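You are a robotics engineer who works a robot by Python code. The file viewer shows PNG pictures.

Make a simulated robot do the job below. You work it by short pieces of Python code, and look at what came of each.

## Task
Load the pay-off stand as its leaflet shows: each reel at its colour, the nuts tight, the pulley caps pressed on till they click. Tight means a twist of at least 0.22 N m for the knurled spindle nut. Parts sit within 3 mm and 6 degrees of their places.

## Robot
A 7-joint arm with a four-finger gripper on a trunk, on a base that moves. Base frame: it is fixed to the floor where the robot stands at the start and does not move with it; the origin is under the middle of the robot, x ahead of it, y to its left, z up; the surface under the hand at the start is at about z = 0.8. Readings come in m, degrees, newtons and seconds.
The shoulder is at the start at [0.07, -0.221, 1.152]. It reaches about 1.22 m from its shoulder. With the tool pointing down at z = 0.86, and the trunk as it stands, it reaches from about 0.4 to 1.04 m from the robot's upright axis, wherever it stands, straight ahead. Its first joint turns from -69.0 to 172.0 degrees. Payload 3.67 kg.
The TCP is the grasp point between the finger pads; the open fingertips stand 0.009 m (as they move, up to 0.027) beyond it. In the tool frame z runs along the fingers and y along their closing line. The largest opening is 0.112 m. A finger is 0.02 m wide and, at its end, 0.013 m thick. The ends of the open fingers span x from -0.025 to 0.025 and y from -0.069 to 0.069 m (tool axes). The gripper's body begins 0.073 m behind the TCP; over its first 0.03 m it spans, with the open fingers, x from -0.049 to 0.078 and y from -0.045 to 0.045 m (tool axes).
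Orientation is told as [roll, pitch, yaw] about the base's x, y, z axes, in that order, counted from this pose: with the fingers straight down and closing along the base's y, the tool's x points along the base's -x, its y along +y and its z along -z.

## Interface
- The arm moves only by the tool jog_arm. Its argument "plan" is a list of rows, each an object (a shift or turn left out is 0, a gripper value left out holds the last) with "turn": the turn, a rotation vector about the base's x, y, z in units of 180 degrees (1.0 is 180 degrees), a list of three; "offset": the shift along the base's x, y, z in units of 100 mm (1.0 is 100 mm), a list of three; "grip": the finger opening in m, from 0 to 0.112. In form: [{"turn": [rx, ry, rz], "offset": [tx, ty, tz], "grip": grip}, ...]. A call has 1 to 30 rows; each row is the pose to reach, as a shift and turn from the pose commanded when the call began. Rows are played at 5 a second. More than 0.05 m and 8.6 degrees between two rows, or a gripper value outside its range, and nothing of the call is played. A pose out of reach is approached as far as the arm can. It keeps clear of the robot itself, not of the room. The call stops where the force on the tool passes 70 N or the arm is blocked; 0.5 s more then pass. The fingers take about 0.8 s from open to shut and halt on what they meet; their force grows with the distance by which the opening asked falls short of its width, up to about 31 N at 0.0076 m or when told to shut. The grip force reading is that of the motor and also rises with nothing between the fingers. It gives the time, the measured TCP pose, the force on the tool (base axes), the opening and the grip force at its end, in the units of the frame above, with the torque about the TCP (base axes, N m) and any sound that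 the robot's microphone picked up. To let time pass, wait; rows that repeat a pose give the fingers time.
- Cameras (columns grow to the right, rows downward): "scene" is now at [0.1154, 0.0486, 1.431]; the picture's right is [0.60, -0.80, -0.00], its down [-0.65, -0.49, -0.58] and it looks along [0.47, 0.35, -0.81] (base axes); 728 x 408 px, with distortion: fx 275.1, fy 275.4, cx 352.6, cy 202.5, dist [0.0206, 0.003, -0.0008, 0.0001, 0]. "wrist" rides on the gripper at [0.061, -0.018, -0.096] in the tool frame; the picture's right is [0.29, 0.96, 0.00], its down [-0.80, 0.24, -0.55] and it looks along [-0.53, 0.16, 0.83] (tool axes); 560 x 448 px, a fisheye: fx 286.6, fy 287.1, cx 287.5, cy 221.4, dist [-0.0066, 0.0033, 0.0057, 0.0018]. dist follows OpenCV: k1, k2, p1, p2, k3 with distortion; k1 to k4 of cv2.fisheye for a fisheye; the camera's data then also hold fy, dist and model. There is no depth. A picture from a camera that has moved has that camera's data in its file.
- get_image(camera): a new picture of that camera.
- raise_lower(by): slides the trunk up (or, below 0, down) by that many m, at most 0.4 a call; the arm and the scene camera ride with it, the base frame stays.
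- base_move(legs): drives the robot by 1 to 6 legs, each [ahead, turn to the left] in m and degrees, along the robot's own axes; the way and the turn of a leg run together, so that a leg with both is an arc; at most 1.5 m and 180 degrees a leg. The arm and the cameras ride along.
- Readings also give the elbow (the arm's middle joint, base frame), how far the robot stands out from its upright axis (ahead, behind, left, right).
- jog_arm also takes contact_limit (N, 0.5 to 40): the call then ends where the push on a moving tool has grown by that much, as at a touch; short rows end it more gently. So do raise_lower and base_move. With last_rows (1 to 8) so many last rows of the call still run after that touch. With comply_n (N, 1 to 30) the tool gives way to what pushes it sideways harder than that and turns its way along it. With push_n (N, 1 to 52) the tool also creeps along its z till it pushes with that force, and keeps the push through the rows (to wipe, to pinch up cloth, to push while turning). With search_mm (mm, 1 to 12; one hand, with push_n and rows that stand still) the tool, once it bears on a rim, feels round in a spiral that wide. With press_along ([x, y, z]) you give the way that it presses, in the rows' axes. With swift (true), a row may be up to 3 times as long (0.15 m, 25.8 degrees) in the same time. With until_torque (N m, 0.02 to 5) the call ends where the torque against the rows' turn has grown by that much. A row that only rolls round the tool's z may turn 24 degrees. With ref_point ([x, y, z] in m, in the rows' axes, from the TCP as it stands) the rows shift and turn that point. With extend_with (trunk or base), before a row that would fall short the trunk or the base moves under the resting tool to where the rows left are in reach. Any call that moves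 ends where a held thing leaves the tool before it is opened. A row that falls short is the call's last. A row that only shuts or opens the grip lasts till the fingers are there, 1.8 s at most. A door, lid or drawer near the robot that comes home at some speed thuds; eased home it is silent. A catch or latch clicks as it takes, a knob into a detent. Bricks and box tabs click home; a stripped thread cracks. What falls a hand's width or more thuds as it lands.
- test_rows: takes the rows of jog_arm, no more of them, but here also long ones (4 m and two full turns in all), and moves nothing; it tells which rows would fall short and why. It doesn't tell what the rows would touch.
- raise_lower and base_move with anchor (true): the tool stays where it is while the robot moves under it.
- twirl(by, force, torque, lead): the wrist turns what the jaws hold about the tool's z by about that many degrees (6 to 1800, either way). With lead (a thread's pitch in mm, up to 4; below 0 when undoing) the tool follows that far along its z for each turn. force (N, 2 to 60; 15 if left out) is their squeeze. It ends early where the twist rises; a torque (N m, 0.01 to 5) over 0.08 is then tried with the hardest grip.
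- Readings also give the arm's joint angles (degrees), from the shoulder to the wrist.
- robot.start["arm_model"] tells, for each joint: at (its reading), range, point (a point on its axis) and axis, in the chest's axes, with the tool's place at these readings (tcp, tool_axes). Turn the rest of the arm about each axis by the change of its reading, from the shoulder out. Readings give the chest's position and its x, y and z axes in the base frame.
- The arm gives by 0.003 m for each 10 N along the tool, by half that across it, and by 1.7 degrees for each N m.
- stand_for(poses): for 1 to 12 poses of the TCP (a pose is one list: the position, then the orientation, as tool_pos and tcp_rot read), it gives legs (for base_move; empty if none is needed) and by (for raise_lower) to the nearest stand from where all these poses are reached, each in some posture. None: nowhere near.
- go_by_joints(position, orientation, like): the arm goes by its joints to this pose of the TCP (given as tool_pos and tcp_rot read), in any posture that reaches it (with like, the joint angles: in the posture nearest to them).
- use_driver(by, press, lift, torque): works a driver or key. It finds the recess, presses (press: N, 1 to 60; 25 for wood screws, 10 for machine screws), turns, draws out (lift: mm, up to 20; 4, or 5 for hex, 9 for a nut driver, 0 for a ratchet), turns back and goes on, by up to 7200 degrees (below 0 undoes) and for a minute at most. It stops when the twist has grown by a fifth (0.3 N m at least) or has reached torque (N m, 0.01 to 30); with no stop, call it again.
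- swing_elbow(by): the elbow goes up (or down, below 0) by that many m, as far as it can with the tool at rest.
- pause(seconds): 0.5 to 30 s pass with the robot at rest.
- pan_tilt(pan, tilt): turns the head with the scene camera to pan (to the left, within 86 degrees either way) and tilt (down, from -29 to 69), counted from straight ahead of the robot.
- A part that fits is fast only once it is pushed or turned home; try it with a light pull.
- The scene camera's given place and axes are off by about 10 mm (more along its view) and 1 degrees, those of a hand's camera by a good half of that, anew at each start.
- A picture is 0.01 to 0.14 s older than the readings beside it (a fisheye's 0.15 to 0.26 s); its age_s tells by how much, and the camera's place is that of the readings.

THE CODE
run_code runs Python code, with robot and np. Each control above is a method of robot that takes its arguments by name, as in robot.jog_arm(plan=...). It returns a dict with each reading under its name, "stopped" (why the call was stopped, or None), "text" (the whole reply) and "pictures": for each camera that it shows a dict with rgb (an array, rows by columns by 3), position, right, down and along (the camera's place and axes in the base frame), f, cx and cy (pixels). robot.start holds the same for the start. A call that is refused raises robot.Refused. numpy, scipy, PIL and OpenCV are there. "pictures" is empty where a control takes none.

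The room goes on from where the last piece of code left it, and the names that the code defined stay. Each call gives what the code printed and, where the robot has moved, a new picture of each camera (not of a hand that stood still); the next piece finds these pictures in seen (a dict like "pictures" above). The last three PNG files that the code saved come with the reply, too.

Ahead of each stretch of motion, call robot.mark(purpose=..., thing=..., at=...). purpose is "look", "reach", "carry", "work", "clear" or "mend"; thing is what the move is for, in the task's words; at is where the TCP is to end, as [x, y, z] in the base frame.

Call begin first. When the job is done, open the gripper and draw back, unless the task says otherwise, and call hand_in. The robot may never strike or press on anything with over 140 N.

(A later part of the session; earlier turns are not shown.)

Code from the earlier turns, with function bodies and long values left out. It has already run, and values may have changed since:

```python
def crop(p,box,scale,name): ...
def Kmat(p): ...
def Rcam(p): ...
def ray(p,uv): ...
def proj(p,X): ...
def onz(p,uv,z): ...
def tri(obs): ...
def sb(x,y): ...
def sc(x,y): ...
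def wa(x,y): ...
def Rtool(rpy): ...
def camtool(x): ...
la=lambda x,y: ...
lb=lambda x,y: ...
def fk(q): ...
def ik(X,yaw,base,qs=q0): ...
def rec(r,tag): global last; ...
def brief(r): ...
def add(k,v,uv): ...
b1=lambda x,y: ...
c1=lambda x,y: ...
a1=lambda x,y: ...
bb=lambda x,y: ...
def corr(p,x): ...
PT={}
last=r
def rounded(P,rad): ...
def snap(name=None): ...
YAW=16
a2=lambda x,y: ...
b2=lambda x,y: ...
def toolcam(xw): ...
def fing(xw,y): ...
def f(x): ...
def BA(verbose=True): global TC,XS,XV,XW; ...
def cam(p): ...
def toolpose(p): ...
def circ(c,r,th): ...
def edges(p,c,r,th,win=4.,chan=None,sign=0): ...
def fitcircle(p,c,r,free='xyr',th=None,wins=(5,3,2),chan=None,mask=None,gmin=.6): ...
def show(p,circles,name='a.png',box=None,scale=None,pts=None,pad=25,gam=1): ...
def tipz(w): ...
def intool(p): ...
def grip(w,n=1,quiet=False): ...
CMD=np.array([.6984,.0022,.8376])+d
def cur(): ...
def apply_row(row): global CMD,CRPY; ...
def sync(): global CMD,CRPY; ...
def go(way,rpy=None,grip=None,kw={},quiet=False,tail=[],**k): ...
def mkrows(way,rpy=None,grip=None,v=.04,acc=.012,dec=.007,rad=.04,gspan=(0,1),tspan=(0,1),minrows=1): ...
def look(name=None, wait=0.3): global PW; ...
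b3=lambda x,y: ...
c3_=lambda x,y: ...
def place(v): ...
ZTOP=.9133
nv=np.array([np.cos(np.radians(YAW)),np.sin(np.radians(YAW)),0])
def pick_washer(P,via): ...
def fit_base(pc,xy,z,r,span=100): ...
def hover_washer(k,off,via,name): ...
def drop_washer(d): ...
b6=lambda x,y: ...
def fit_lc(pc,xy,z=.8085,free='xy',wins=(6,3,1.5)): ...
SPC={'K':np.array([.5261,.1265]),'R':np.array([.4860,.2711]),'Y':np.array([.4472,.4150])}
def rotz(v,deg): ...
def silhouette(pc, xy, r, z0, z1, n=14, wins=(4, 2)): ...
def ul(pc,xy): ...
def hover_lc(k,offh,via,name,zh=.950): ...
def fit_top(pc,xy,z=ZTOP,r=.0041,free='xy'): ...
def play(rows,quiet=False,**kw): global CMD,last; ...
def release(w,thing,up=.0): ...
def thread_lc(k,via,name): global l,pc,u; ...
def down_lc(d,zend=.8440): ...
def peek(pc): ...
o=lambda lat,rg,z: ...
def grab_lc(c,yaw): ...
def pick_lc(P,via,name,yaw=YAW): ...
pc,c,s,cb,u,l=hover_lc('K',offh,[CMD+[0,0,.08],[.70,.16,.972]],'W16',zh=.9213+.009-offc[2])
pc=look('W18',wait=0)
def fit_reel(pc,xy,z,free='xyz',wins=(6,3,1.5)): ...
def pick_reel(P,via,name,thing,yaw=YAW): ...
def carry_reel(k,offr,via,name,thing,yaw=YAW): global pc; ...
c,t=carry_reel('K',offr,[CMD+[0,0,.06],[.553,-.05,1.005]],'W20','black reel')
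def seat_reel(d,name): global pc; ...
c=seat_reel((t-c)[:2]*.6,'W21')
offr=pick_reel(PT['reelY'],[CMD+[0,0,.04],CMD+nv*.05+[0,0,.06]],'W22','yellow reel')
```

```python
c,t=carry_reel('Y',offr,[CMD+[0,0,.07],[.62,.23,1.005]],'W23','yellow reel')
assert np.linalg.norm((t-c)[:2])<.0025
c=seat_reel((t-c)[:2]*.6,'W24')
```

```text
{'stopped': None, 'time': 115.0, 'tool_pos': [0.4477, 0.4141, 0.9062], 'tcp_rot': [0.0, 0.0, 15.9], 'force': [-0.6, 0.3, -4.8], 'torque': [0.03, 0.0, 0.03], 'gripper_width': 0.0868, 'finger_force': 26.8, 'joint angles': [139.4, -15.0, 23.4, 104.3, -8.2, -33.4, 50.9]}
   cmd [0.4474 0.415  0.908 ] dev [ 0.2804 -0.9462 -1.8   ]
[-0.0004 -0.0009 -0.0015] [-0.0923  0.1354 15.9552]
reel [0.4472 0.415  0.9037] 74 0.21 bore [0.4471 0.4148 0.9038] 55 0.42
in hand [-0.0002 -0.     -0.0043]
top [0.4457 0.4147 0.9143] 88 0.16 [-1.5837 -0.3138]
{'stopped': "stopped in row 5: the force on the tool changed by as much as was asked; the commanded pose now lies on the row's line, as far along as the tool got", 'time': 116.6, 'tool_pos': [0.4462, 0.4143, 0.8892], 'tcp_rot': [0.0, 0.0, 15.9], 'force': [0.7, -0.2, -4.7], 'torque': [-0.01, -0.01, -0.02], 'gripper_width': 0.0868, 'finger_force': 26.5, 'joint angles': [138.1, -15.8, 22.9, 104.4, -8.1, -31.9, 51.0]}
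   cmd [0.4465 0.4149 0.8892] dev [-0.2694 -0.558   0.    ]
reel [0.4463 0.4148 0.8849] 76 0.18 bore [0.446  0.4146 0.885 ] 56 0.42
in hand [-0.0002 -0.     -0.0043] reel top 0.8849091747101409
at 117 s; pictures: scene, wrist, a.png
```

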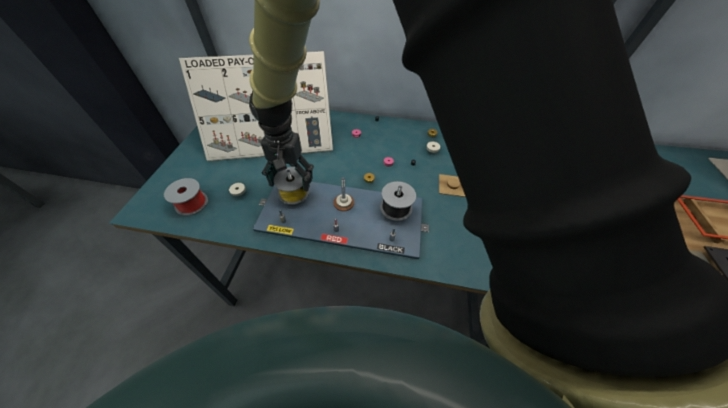

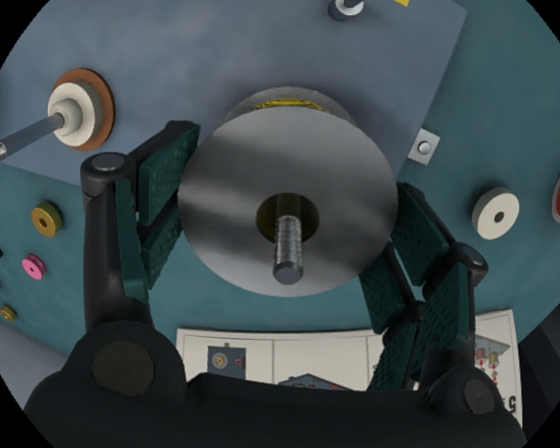

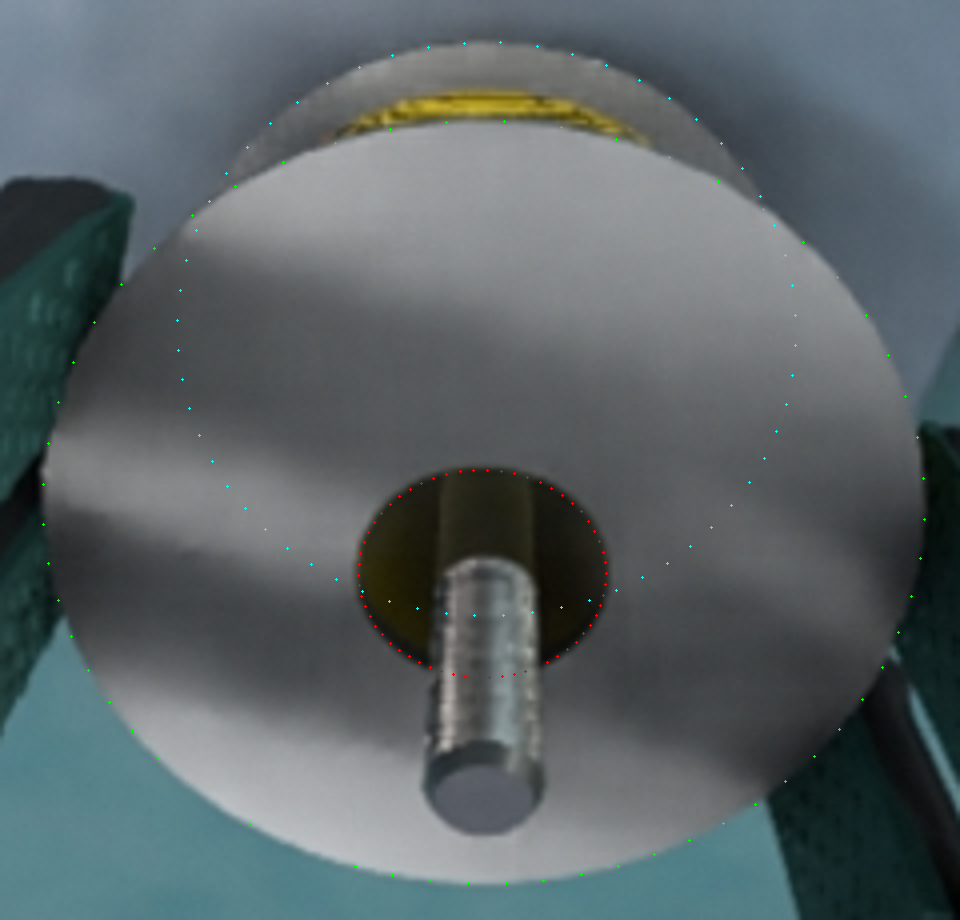

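```python
release(.108,'yellow reel')
offr=pick_reel(PT['reelR'],[CMD+[0,0,.065]],'W25','red reel')
```

```text
{'stopped': None, 'time': 120.3, 'tool_pos': [0.2949, 0.6704, 0.8948], 'tcp_rot': [-0.1, 0.0, 15.9], 'force': [0.2, 0.2, -0.1], 'torque': [0.04, 0.0, -0.03], 'gripper_width': 0.1076, 'finger_force': 0.1, 'joint angles': [113.6, -19.8, 54.5, 70.5, -49.4, -61.4, 89.0]}
   cmd [0.2963 0.6722 0.895 ] dev [-1.4249 -1.7897 -0.2   ]
reel [0.297  0.6774 0.8583] 79 0.15 bore [0.2968 0.6773 0.8585] 76 0.36
Traceback (most recent call last):
  File "code57", line 3, in <module>
    offr=pick_reel(PT['reelR'],[CMD+[0,0,.065]],'W25','red reel')
  File "code52", line 12, in pick_reel
    assert i['n']>40 and np.linalg.norm((c-P)[:2])<.005 and abs(c[2]-ZREEL)<.003
           ^^^^^^^^^^^^^^^^^^^^^^^^^^^^^^^^^^^^^^^^^^^^^^^^^^^^^^^^^^^^^^^^^^^^^
AssertionError
at 120 s; pictures: scene, wrist, b.png
```

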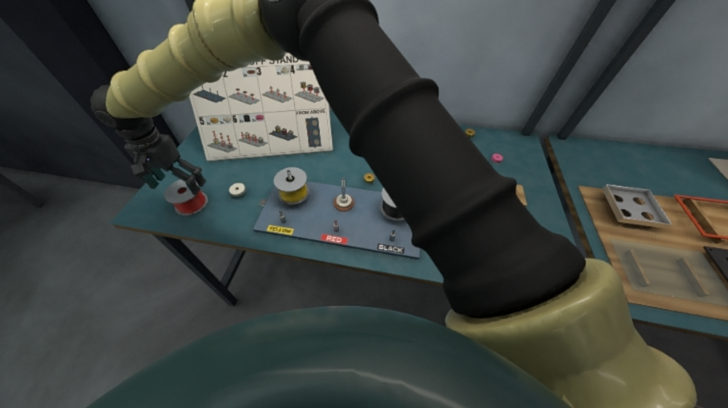

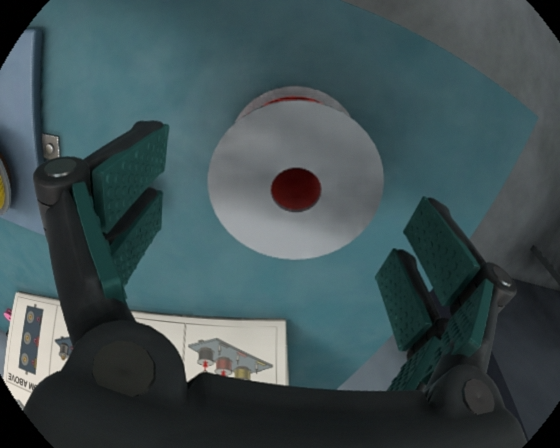

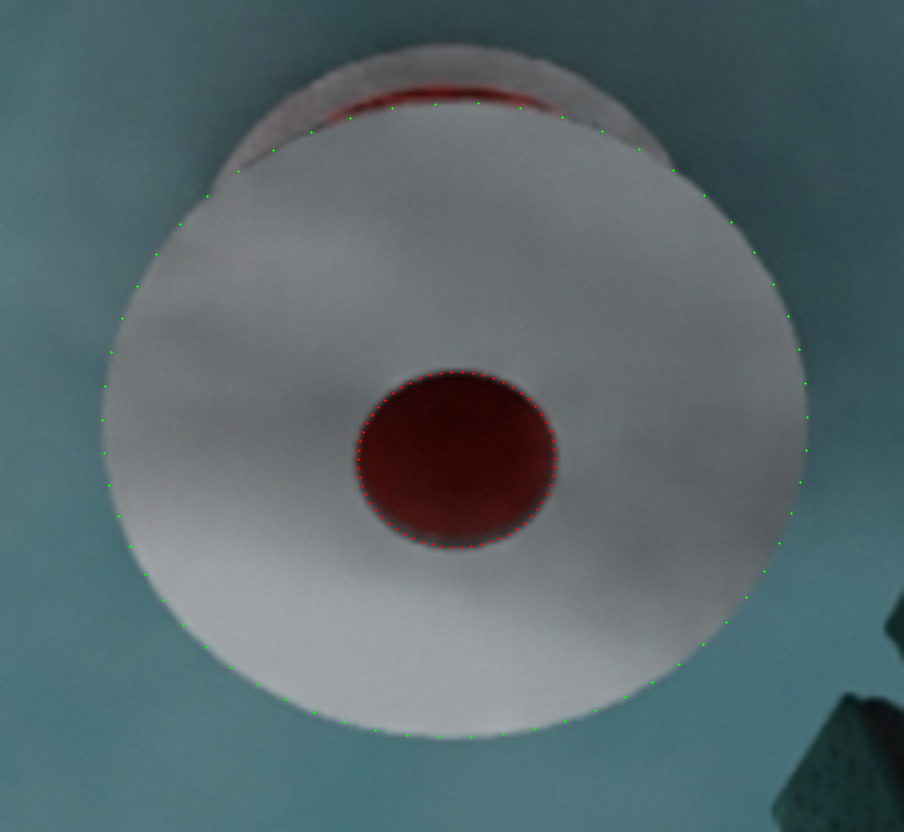

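```python
c=np.array([.297,.6774,.8583]);z=.8635
r=go([[c[0],c[1],z+.018],[c[0],c[1],z]],YAW,rad=.008,dec=.008,tail=[.094,.078,.078])
pc=look('W25g',wait=0)
c,b,i,j=fit_reel(pc,CMD,CMD[2]-.005);offr=c-CMD;print('in hand',offr)
show(pc,[(c,.045),(b,.0123)])
```

```text
{'stopped': None, 'time': 122.3, 'tool_pos': [0.297, 0.6772, 0.8645], 'tcp_rot': [-0.2, 0.0, 15.9], 'force': [0.4, -0.3, -0.1], 'torque': [-0.08, -0.16, 0.02], 'gripper_width': 0.0884, 'finger_force': 30.6, 'joint angles': [109.3, -19.8, 55.5, 68.7, -53.9, -62.1, 90.2]}
   cmd [0.297  0.6774 0.8635] dev [ 0.  -0.2  1. ]
reel [0.2958 0.6771 0.8584] 78 0.17 bore [0.2956 0.6772 0.8585] 63 0.4
in hand [-0.0012 -0.0003 -0.0051]
at 122 s; pictures: scene, wrist, a.png
```

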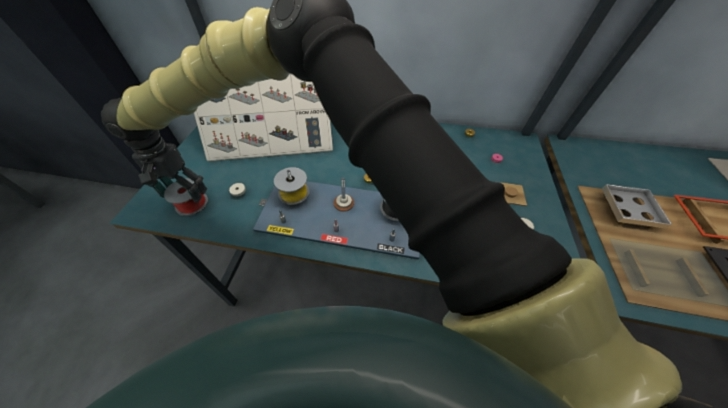

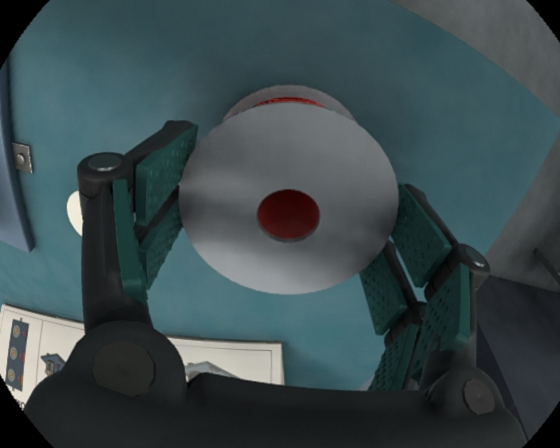

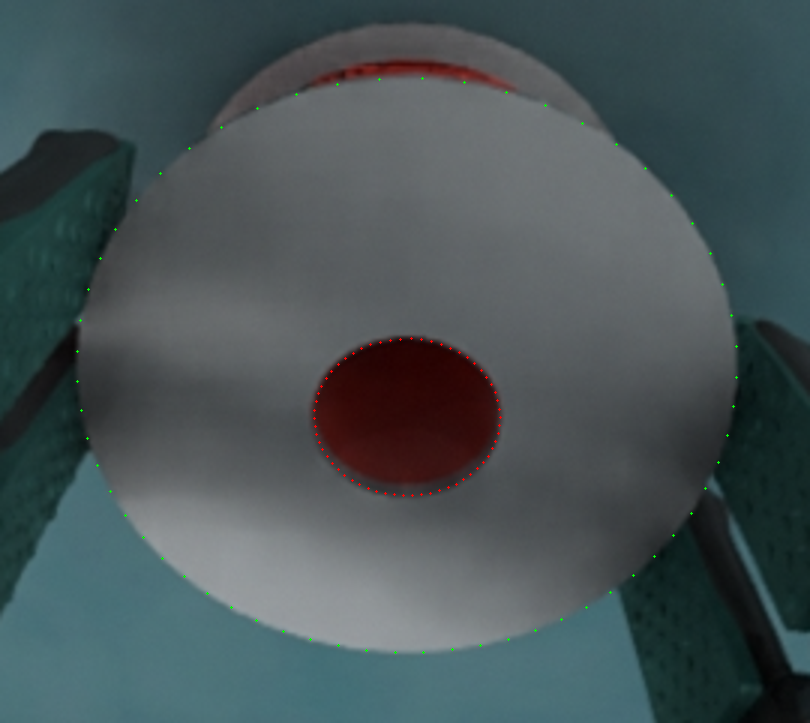

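```python
c,t=carry_reel('R',offr,[CMD+[0,0,.06],[.35,.59,1.005]],'W26','red reel')
assert np.linalg.norm((t-c)[:2])<.0025
c=seat_reel((t-c)[:2]*.6,'W27')
```

```text
{'stopped': None, 'time': 127.0, 'tool_pos': [0.4865, 0.2695, 0.9071], 'tcp_rot': [-0.1, -0.1, 15.8], 'force': [-0.8, 0.1, -5.1], 'torque': [0.0, 0.02, 0.01], 'gripper_width': 0.0884, 'finger_force': 30.5, 'joint angles': [126.5, 24.1, 43.5, 118.6, -69.3, -51.4, 90.1]}
   cmd [0.4872 0.2714 0.908 ] dev [-0.6674 -1.9075 -0.9   ]
[-0.0013 -0.0008 -0.0016] [-0.0173  0.115  15.9461]
reel [0.4859 0.2711 0.903 ] 72 0.19 bore [0.4857 0.2709 0.9029] 51 0.47
in hand [-0.0013 -0.0003 -0.005 ]
top [0.4857 0.2722 0.9143] 79 0.32 [-0.2462  1.0905]
{'stopped': "stopped in row 5: the force on the tool changed by as much as was asked; the commanded pose now lies on the row's line, as far along as the tool got", 'time': 128.6, 'tool_pos': [0.4862, 0.2713, 0.8897], 'tcp_rot': [-0.1, -0.1, 15.9], 'force': [0.1, 0.0, -5.4], 'torque': [0.01, -0.02, -0.03], 'gripper_width': 0.0884, 'finger_force': 30.6, 'joint angles': [125.1, 23.4, 42.8, 118.2, -70.7, -50.2, 90.9]}
   cmd [0.487  0.2721 0.8897] dev [-0.8197 -0.7619  0.    ]
reel [0.4858 0.2718 0.8846] 78 0.18 bore [0.4855 0.2717 0.8846] 57 0.46
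in hand [-0.0012 -0.0003 -0.0051] reel top 0.8846147104480012
at 129 s; pictures: scene, wrist, a.png
```

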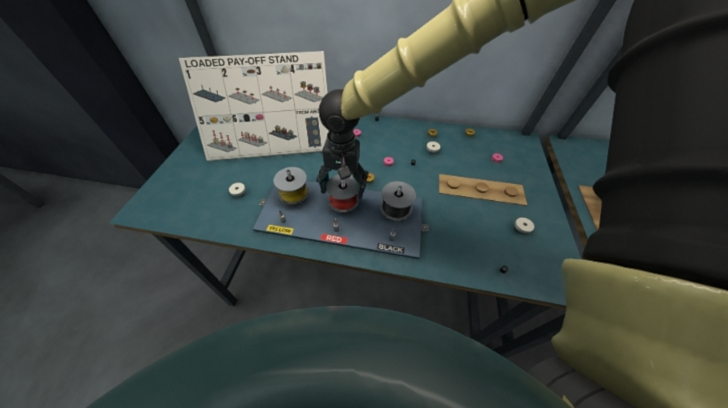

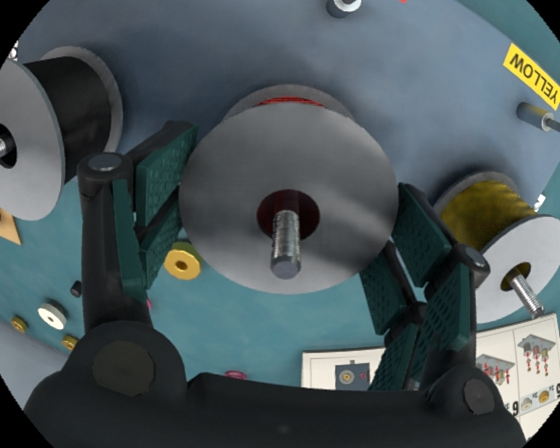

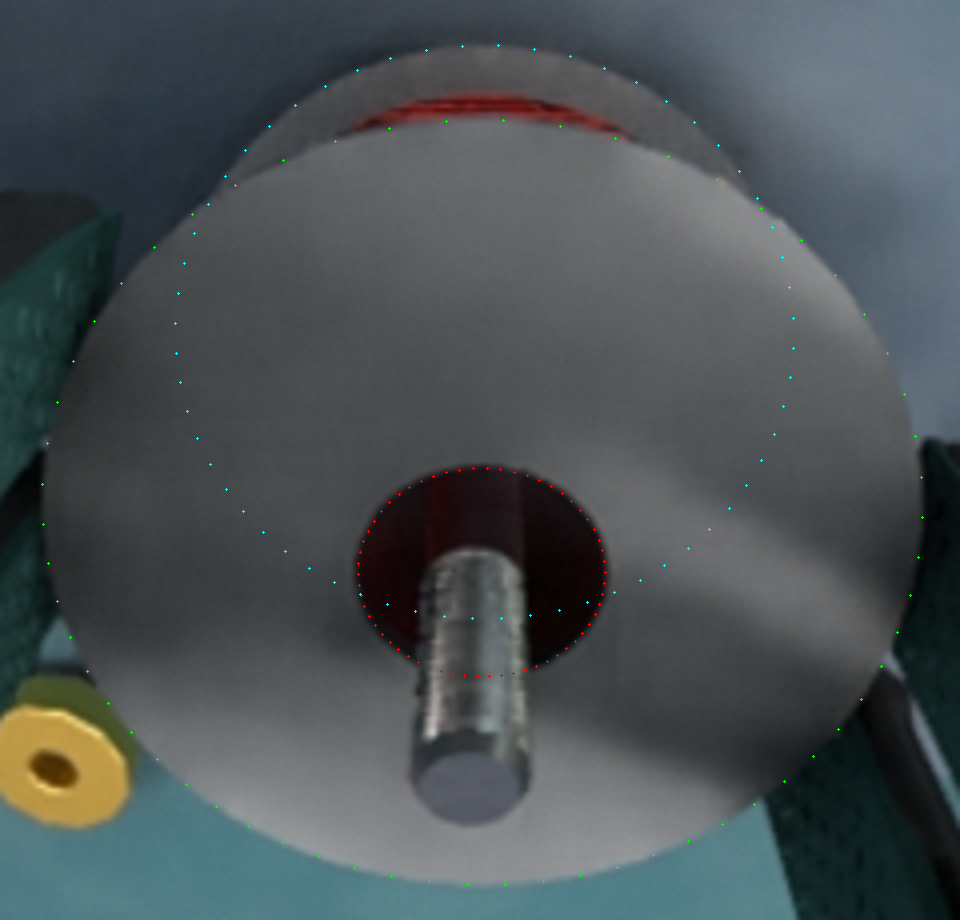

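```python
ZUC=.8213
def fit_uc(pc,xy,z,free='xyz',wins=(8,4,1.5)):
    h,_,j=fitcircle(pc,[xy[0],xy[1],z],.0054,free='xy',wins=wins,chan=[-.577]*3)
    c,_,i=fitcircle(pc,h,.022,free=free,wins=(3,2,1.5),chan=[.577]*3,gmin=1.5)
    h,_,j=fitcircle(pc,c,.0054,free='xy',wins=(2,1.5),chan=[-.577]*3)
    print('flange',c,i['n'],i['med'],'hole',h,j['n'],j['med']);return c,h,i
def pick_uc(P,via,name,yaw=YAW,g=.056):
    robot.mark(purpose='reach',thing='upper cone',at=[P[0],P[1],.840])
    r=go(via+[[P[0],P[1],.905],[P[0],P[1],.876]],yaw,grip=g,gspan=(.25,.8),rad=.04)
    pc=look(name,wait=0)
    c,h,i=fit_uc(pc,P,ZUC);show(pc,[(c,.022),(h,.0054)],pad=40,name='b.png')
    assert i['n']>60 and np.linalg.norm((c-P)[:2])<.006 and np.linalg.norm((c-h)[:2])<.001 and abs(c[2]-ZUC)<.003
    z=.7*c[2]+.3*ZUC+.0188
    r=go([[c[0],c[1],z+.018],[c[0],c[1],z]],yaw,rad=.008,dec=.008,tail=[.046,.036,.036])
    pc=look(name+'g',wait=0)
    c,h,i=fit_uc(pc,CMD,z-.0188,wins=(4,2,1.5));print('in hand',c-CMD,h-CMD)
    show(pc,[(c,.022),(h,.0054)],pad=20);return c-CMD
release(.106,'red reel')
offu=pick_uc(PT['ucone3']+[0,.002,0],[CMD+[0,0,.075],[.43,.47,.962]],'W28')
```

```text
{'stopped': None, 'time': 132.6, 'tool_pos': [0.3887, 0.5764, 0.877], 'tcp_rot': [-0.1, -0.3, 15.8], 'force': [-0.4, 0.2, -0.2], 'torque': [-0.02, -0.02, 0.0], 'gripper_width': 0.0559, 'finger_force': 0.1, 'joint angles': [113.7, -6.8, 53.4, 83.6, -57.2, -57.8, 89.8]}
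   cmd [0.3884 0.5776 0.876 ] dev [ 0.3094 -1.2114  1.    ]
flange [0.3873 0.5789 0.8191] 87 0.1 hole [0.3873 0.5789 0.8191] 90 0.1
{'stopped': None, 'time': 135.0, 'tool_pos': [0.3857, 0.5793, 0.8386], 'tcp_rot': [-0.1, -0.2, 15.8], 'force': [-0.5, -0.7, 0.7], 'torque': [0.01, 0.02, 0.0], 'gripper_width': 0.0421, 'finger_force': 18.4, 'joint angles': [111.3, -7.9, 51.9, 82.6, -58.5, -55.9, 90.3]}
   cmd [0.3873 0.5789 0.8386] dev [-1.6373  0.412   0.0128]
flange [0.3879 0.579  0.82  ] 85 0.2 hole [0.388  0.5789 0.82  ] 90 0.22
in hand [ 0.0006  0.0001 -0.0186] [ 0.0007  0.     -0.0186]
at 135 s; pictures: scene, wrist, b.png, a.png
```

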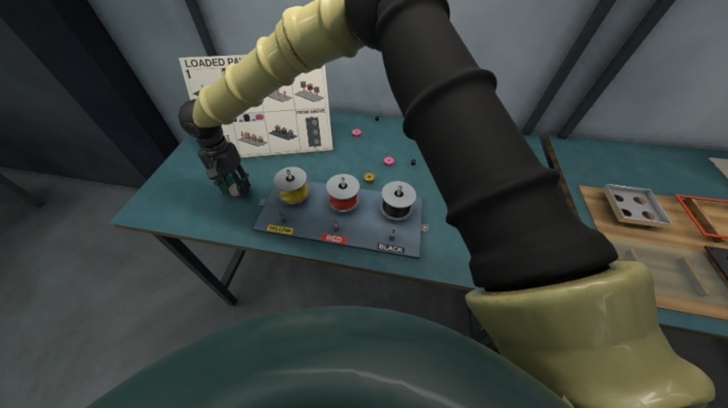

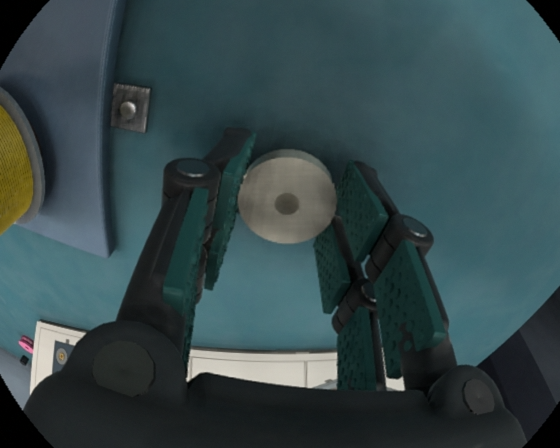

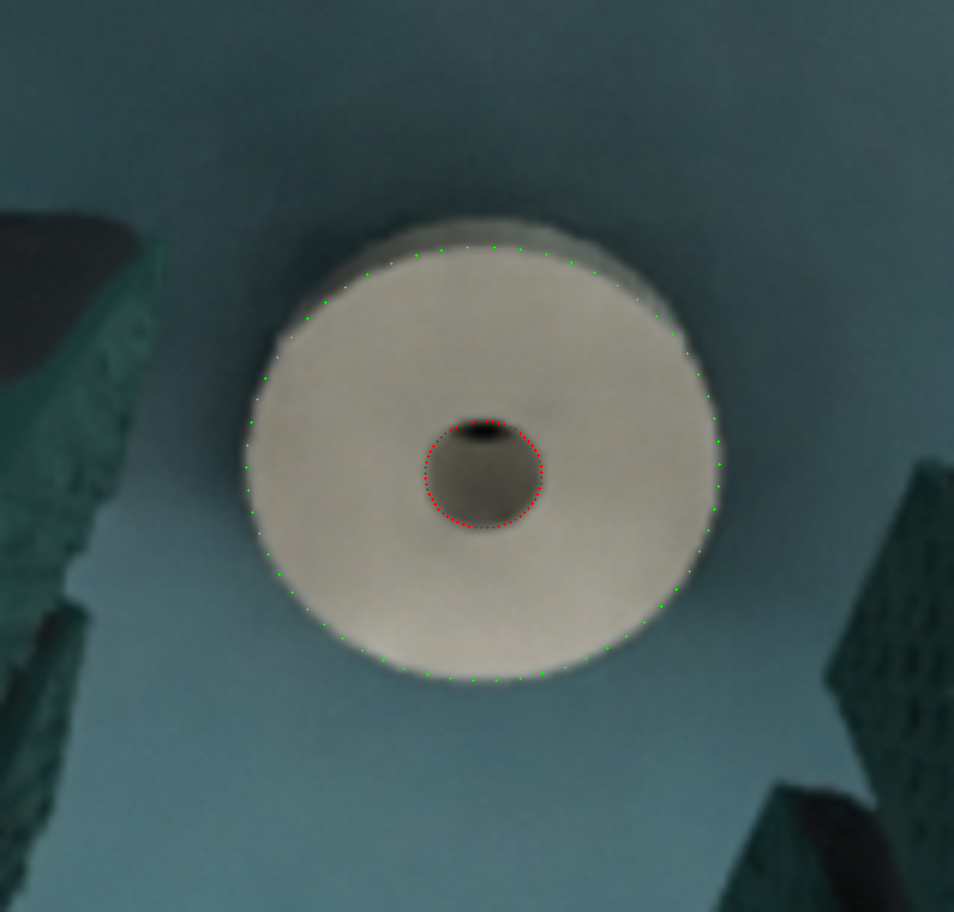

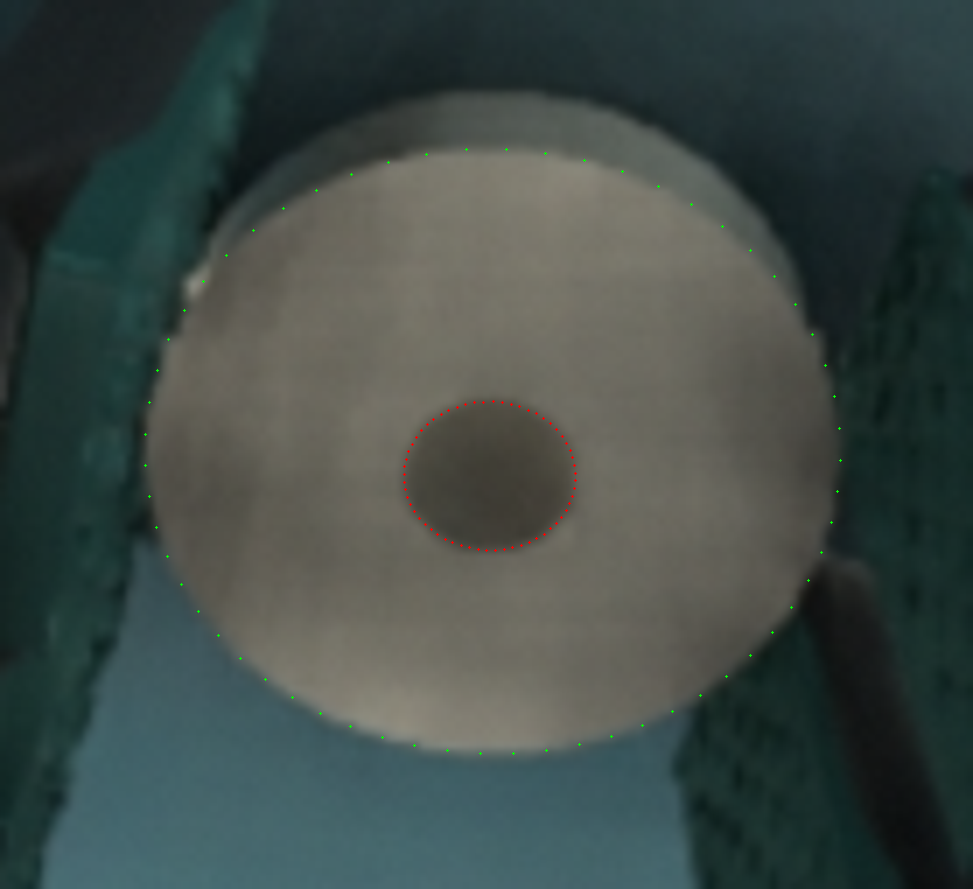

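```python
VP=np.array([.0917,.0252]);ZSH=.8385
def fid(pc,k):
    cs,rs,i=fitcircle(pc,[*(SPC[k]-VP),ZSH],.007,wins=(4,2,1.5),chan=[.577]*3,gmin=3)
    a=np.arctan2(*(pc['position'][:2]-SPC[k])[::-1])
    cr,_,j=fitcircle(pc,[*SPC[k],.8845],.045,free='xyz',th=a+np.radians(np.linspace(-75,75,50)),wins=(4,2,1.5),gmin=1.5)
    print('post',cs,round(rs,4),i['n'],i['med'],'-> spindle',cs[:2]+VP,' reel',cr,j['n'],j['med'],' prior',SPC[k]);return cs[:2]+VP,cr,cs,rs
def hover_uc(k,via,name):
    global pc,u,l
    robot.mark(purpose='carry',thing='upper cone',at=[*SPC[k],.9133])
    xy=SPC[k]-offu[:2];zh=.9143+.007+.022-offu[2]
    r=go(via+[[*xy,zh+.02],[*xy,zh]],YAW,rad=.04)
    pc=look(name,wait=0);print(pc['dev'],pc['rpy'])
    h,_,j=fitcircle(pc,CMD+offu,.0054,free='xy',wins=(2,1.5),chan=[-.577]*3);print('hole in hand',h-CMD)
    s,cr,cs,rs=fid(pc,k);u,l=ul(pc,s)
    print('mm from hole: post',(s-h[:2])*1000,'reel',(cr-h)[:2]*1000)
    show(pc,[(h,.022),(cr,.045),(cs,rs)],box=(200,0,380,260));return h,s,cr
h,s,cr=hover_uc('Y',[CMD+[0,0,.09],[.415,.50,.985]],'W29')
```

```text
{'stopped': None, 'time': 137.8, 'tool_pos': [0.4469, 0.4143, 0.9619], 'tcp_rot': [-0.1, -0.2, 15.8], 'force': [0.5, -0.2, 0.0], 'torque': [0.0, -0.03, 0.02], 'gripper_width': 0.0421, 'finger_force': 18.4, 'joint angles': [124.8, 11.3, 52.2, 104.4, -58.9, -57.4, 89.1]}
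   cmd [0.4466 0.4149 0.9619] dev [ 0.2824 -0.5766 -0.0298]
[ 0.0013  0.0002 -0.0003] [-0.1741 -0.1407 15.8936]
hole in hand [ 0.0007  0.     -0.0186]
post [0.3558 0.3903 0.8385] 0.0064 76 0.13 -> spindle [0.4475 0.4155]  reel [0.4458 0.4148 0.8838] 47 0.08  prior [0.4472 0.415 ]
mm from hole: post [0.1966 0.6714] reel [-1.4437 -0.1246]
at 138 s; pictures: scene, wrist, a.png
```

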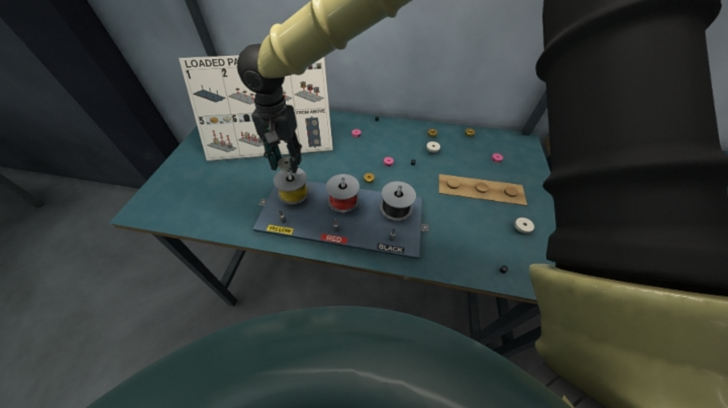

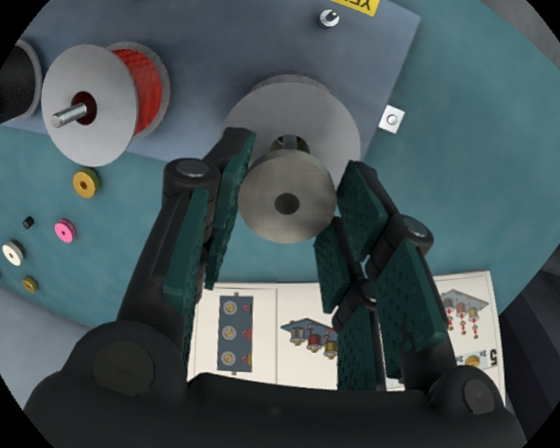

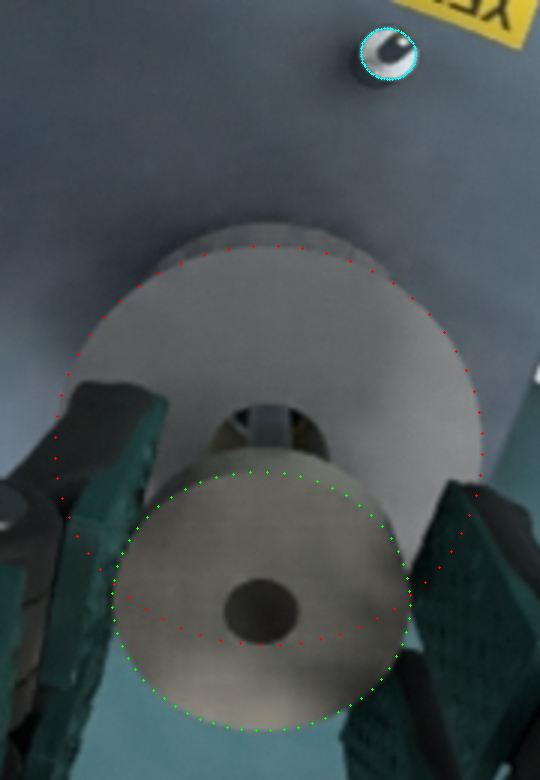

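```python
def peek_uc(name):
    global pc
    pc=look(name,wait=0)
    c,_,i=fitcircle(pc,CMD+offu,.022,free='xyz',wins=(2,1.5),chan=[.577]*3,gmin=1);h=CMD+offu
    t,rt,j=fit_top(pc,h,z=ZTOP+.0008);print('flange',c-CMD,i['n'],'top z',c[2],'| tip range/lat',(t-h)[:2]@u*1000,(t-h)[:2]@l*1000,j['n'])
    show(pc,[(h,.022),(h,.0054),(t,rt)],pad=8,gam=.7,name='b.png');return t-h
def down_uc(d,name):
    xy=CMD[:2]+d
    r=go([[*xy,CMD[2]-.004],[*xy,.8935-offu[2]-.001]],v=.01,acc=.005,dec=.005,rad=.003,kw=dict(contact_limit=6))
    return peek_uc(name)
d=down_uc((s-h[:2])*.6,'W30')
```

```text
{'stopped': "stopped in row 7: the force on the tool changed by as much as was asked; the commanded pose now lies on the row's line, as far along as the tool got", 'time': 140.9, 'tool_pos': [0.4467, 0.415, 0.9126], 'tcp_rot': [-0.1, -0.2, 15.8], 'force': [-0.1, 0.0, 1.4], 'torque': [0.0, 0.05, 0.01], 'gripper_width': 0.0421, 'finger_force': 18.4, 'joint angles': [121.5, 10.1, 50.4, 104.5, -62.3, -54.3, 91.1]}
   cmd [0.4467 0.4153 0.9126] dev [-0.0355 -0.2795  0.    ]
flange [ 0.0006  0.0001 -0.0187] 72 top z 0.8939444673881093 | tip range/lat 0.45305488567349944 0.5862786180723613 46
at 141 s; pictures: scene, wrist, b.png
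```

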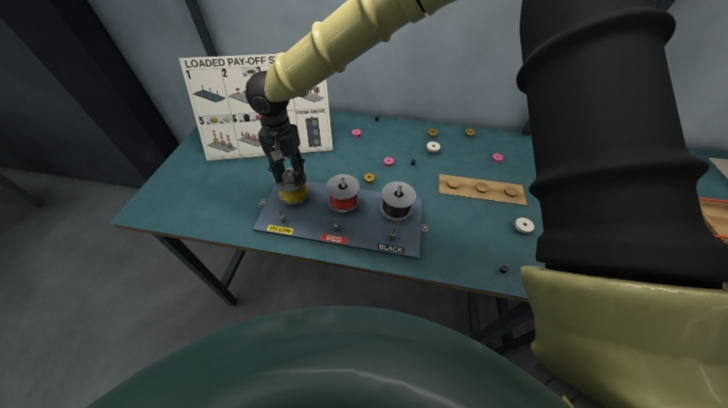

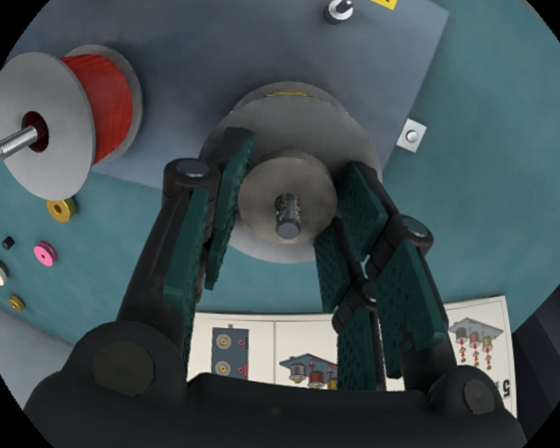

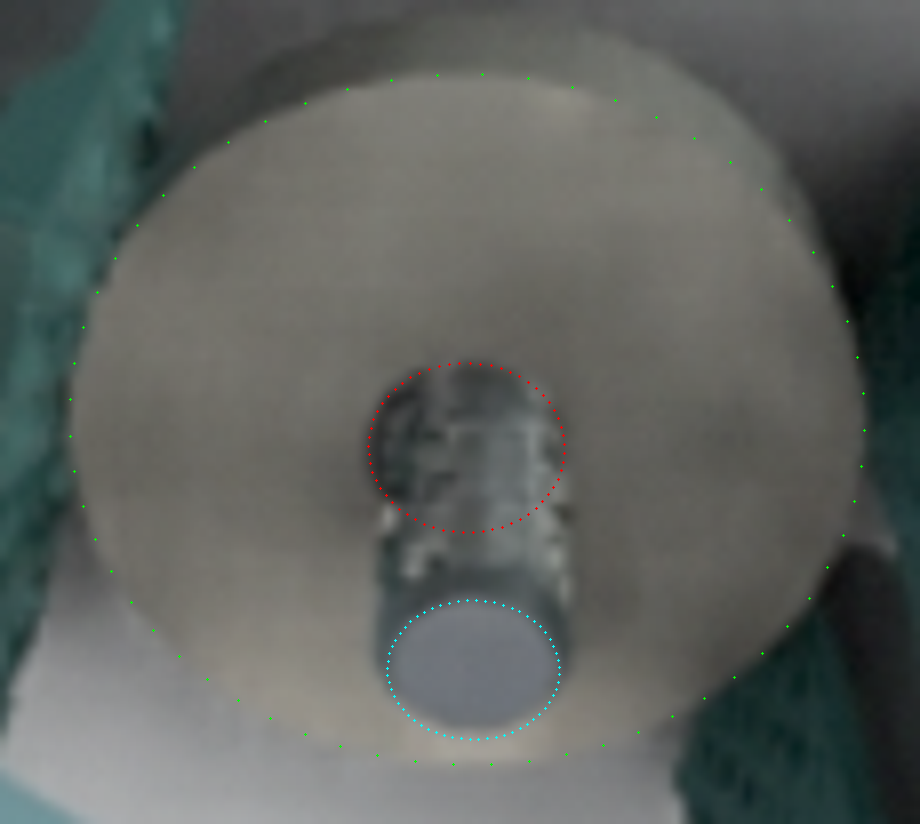

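```python
release(.056,'upper cone')
offu=pick_uc(PT['ucone2'],[CMD+[0,0,.045],CMD+nv*.06+[0,0,.05]],'W31',g=None)
```

```text
{'stopped': None, 'time': 145.8, 'tool_pos': [0.8354, 0.1056, 0.8772], 'tcp_rot': [-0.1, -0.2, 15.8], 'force': [-0.1, -0.5, -0.6], 'torque': [0.04, 0.0, 0.01], 'gripper_width': 0.0564, 'finger_force': 0.1, 'joint angles': [117.8, 43.5, 39.3, 87.8, -66.5, -62.2, 46.4]}
   cmd [0.8352 0.1047 0.876 ] dev [0.1718 0.8809 1.2   ]
flange [0.8352 0.1048 0.8206] 89 0.12 hole [0.8352 0.1048 0.8206] 90 0.14
{'stopped': None, 'time': 148.1, 'tool_pos': [0.8349, 0.1037, 0.8396], 'tcp_rot': [0.0, -0.1, 15.6], 'force': [0.1, 0.5, 1.0], 'torque': [0.03, 0.0, 0.0], 'gripper_width': 0.0421, 'finger_force': 18.4, 'joint angles': [114.7, 43.3, 39.3, 87.2, -67.7, -59.6, 46.8]}
   cmd [0.8352 0.1048 0.8396] dev [-0.268  -1.1015 -0.0272]
flange [0.836  0.1049 0.8209] 71 0.19 hole [0.8361 0.1049 0.8209] 68 0.2
in hand [ 0.0008  0.0001 -0.0188] [ 0.001   0.0001 -0.0188]
at 148 s; pictures: scene, wrist, b.png, a.png
```

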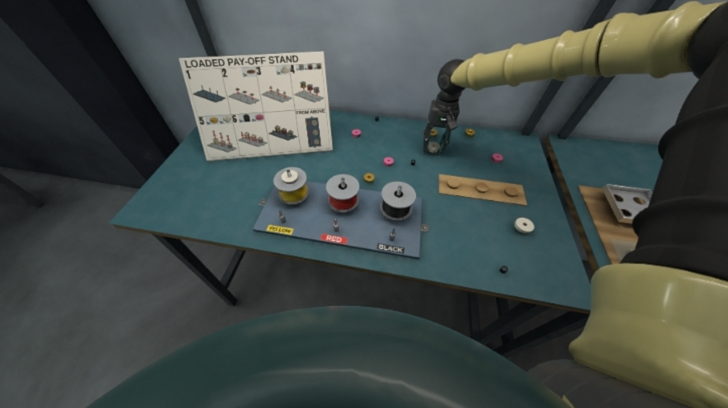

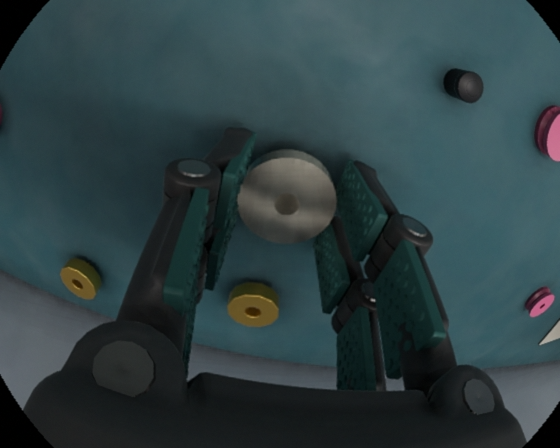

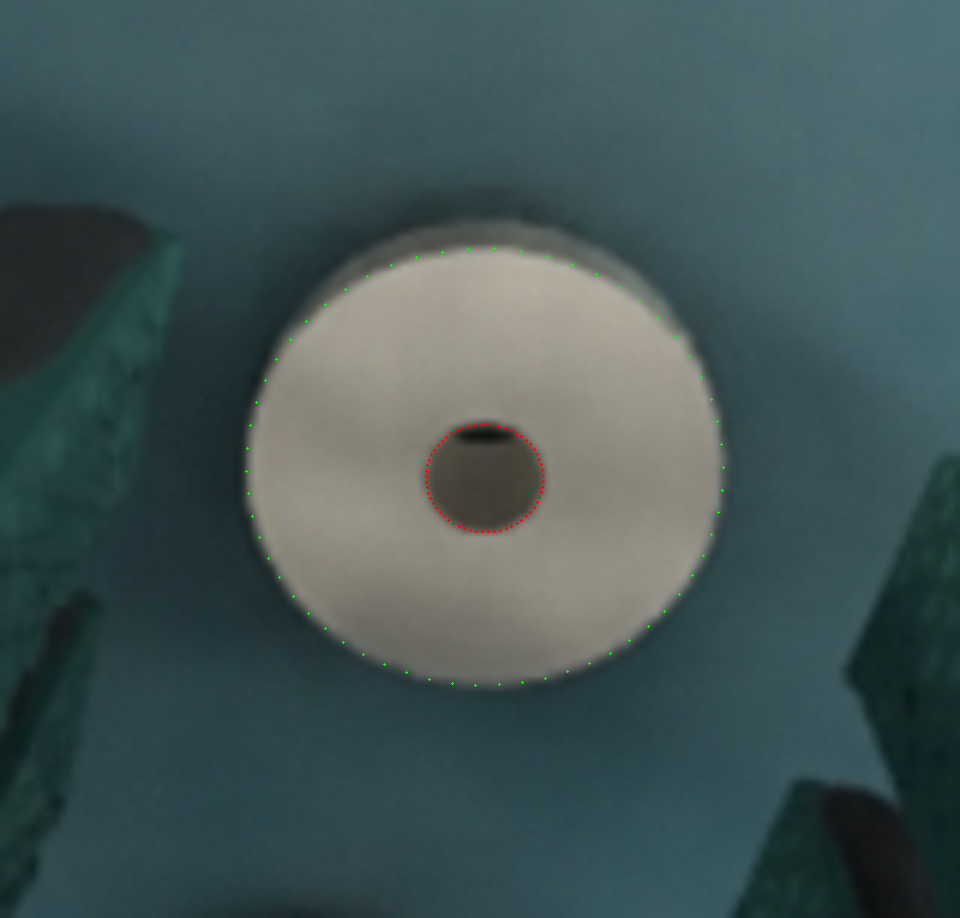

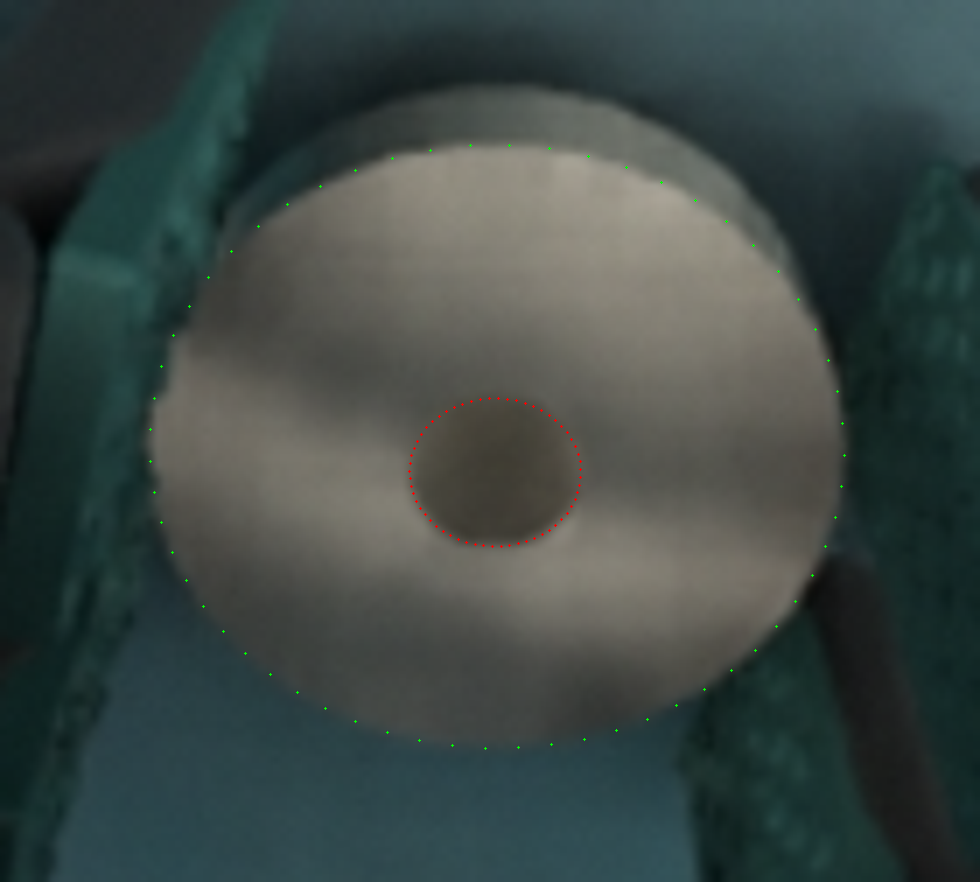

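```python
print(last['elbow'],last['stands out'])
h,s,cr=hover_uc('R',[CMD+[0,0,.09],[.64,.215,.985]],'W32')
assert np.linalg.norm(s-h[:2])<.0025
d=down_uc((s-h[:2])*.6,'W33')
```

```text
[0.611, -0.257, 1.2924] [0.889, 0.28, 0.3, 0.659]
{'stopped': None, 'time': 152.0, 'tool_pos': [0.4844, 0.2703, 0.9637], 'tcp_rot': [-0.1, 0.0, 15.6], 'force': [-0.2, -0.3, -0.1], 'torque': [0.0, 0.0, 0.01], 'gripper_width': 0.0421, 'finger_force': 18.4, 'joint angles': [130.0, 25.9, 46.3, 118.6, -64.9, -55.9, 87.8]}
   cmd [0.4852 0.271  0.9621] dev [-0.7622 -0.6896  1.6459]
[ 0.0001 -0.0005 -0.0008] [-0.0518  0.0985 15.796 ]
hole in hand [ 0.0008  0.     -0.0188]
post [0.396  0.2461 0.8385] 0.0064 78 0.14 -> spindle [0.4877 0.2713]  reel [0.4866 0.2717 0.8839] 47 0.11  prior [0.486  0.2711]
mm from hole: post [1.7011 0.3068] reel [0.5531 0.6577]
{'stopped': "stopped in row 7: the force on the tool changed by as much as was asked; the commanded pose now lies on the row's line, as far along as the tool got", 'time': 154.8, 'tool_pos': [0.4848, 0.2704, 0.9129], 'tcp_rot': [0.0, 0.0, 15.6], 'force': [-0.5, 1.1, 0.1], 'torque': [0.06, 0.05, -0.02], 'gripper_width': 0.0421, 'finger_force': 17.6, 'joint angles': [126.6, 24.4, 44.0, 118.6, -69.1, -52.0, 90.2]}
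   cmd [0.4862 0.2712 0.9129] dev [-1.3829 -0.7737  0.    ]
flange [ 0.0008  0.0002 -0.0188] 67 top z 0.8940845028719183 | tip range/lat 0.7212159966892837 -0.10256992496864957 52
at 155 s; pictures: scene, wrist, a.png, b.png
```

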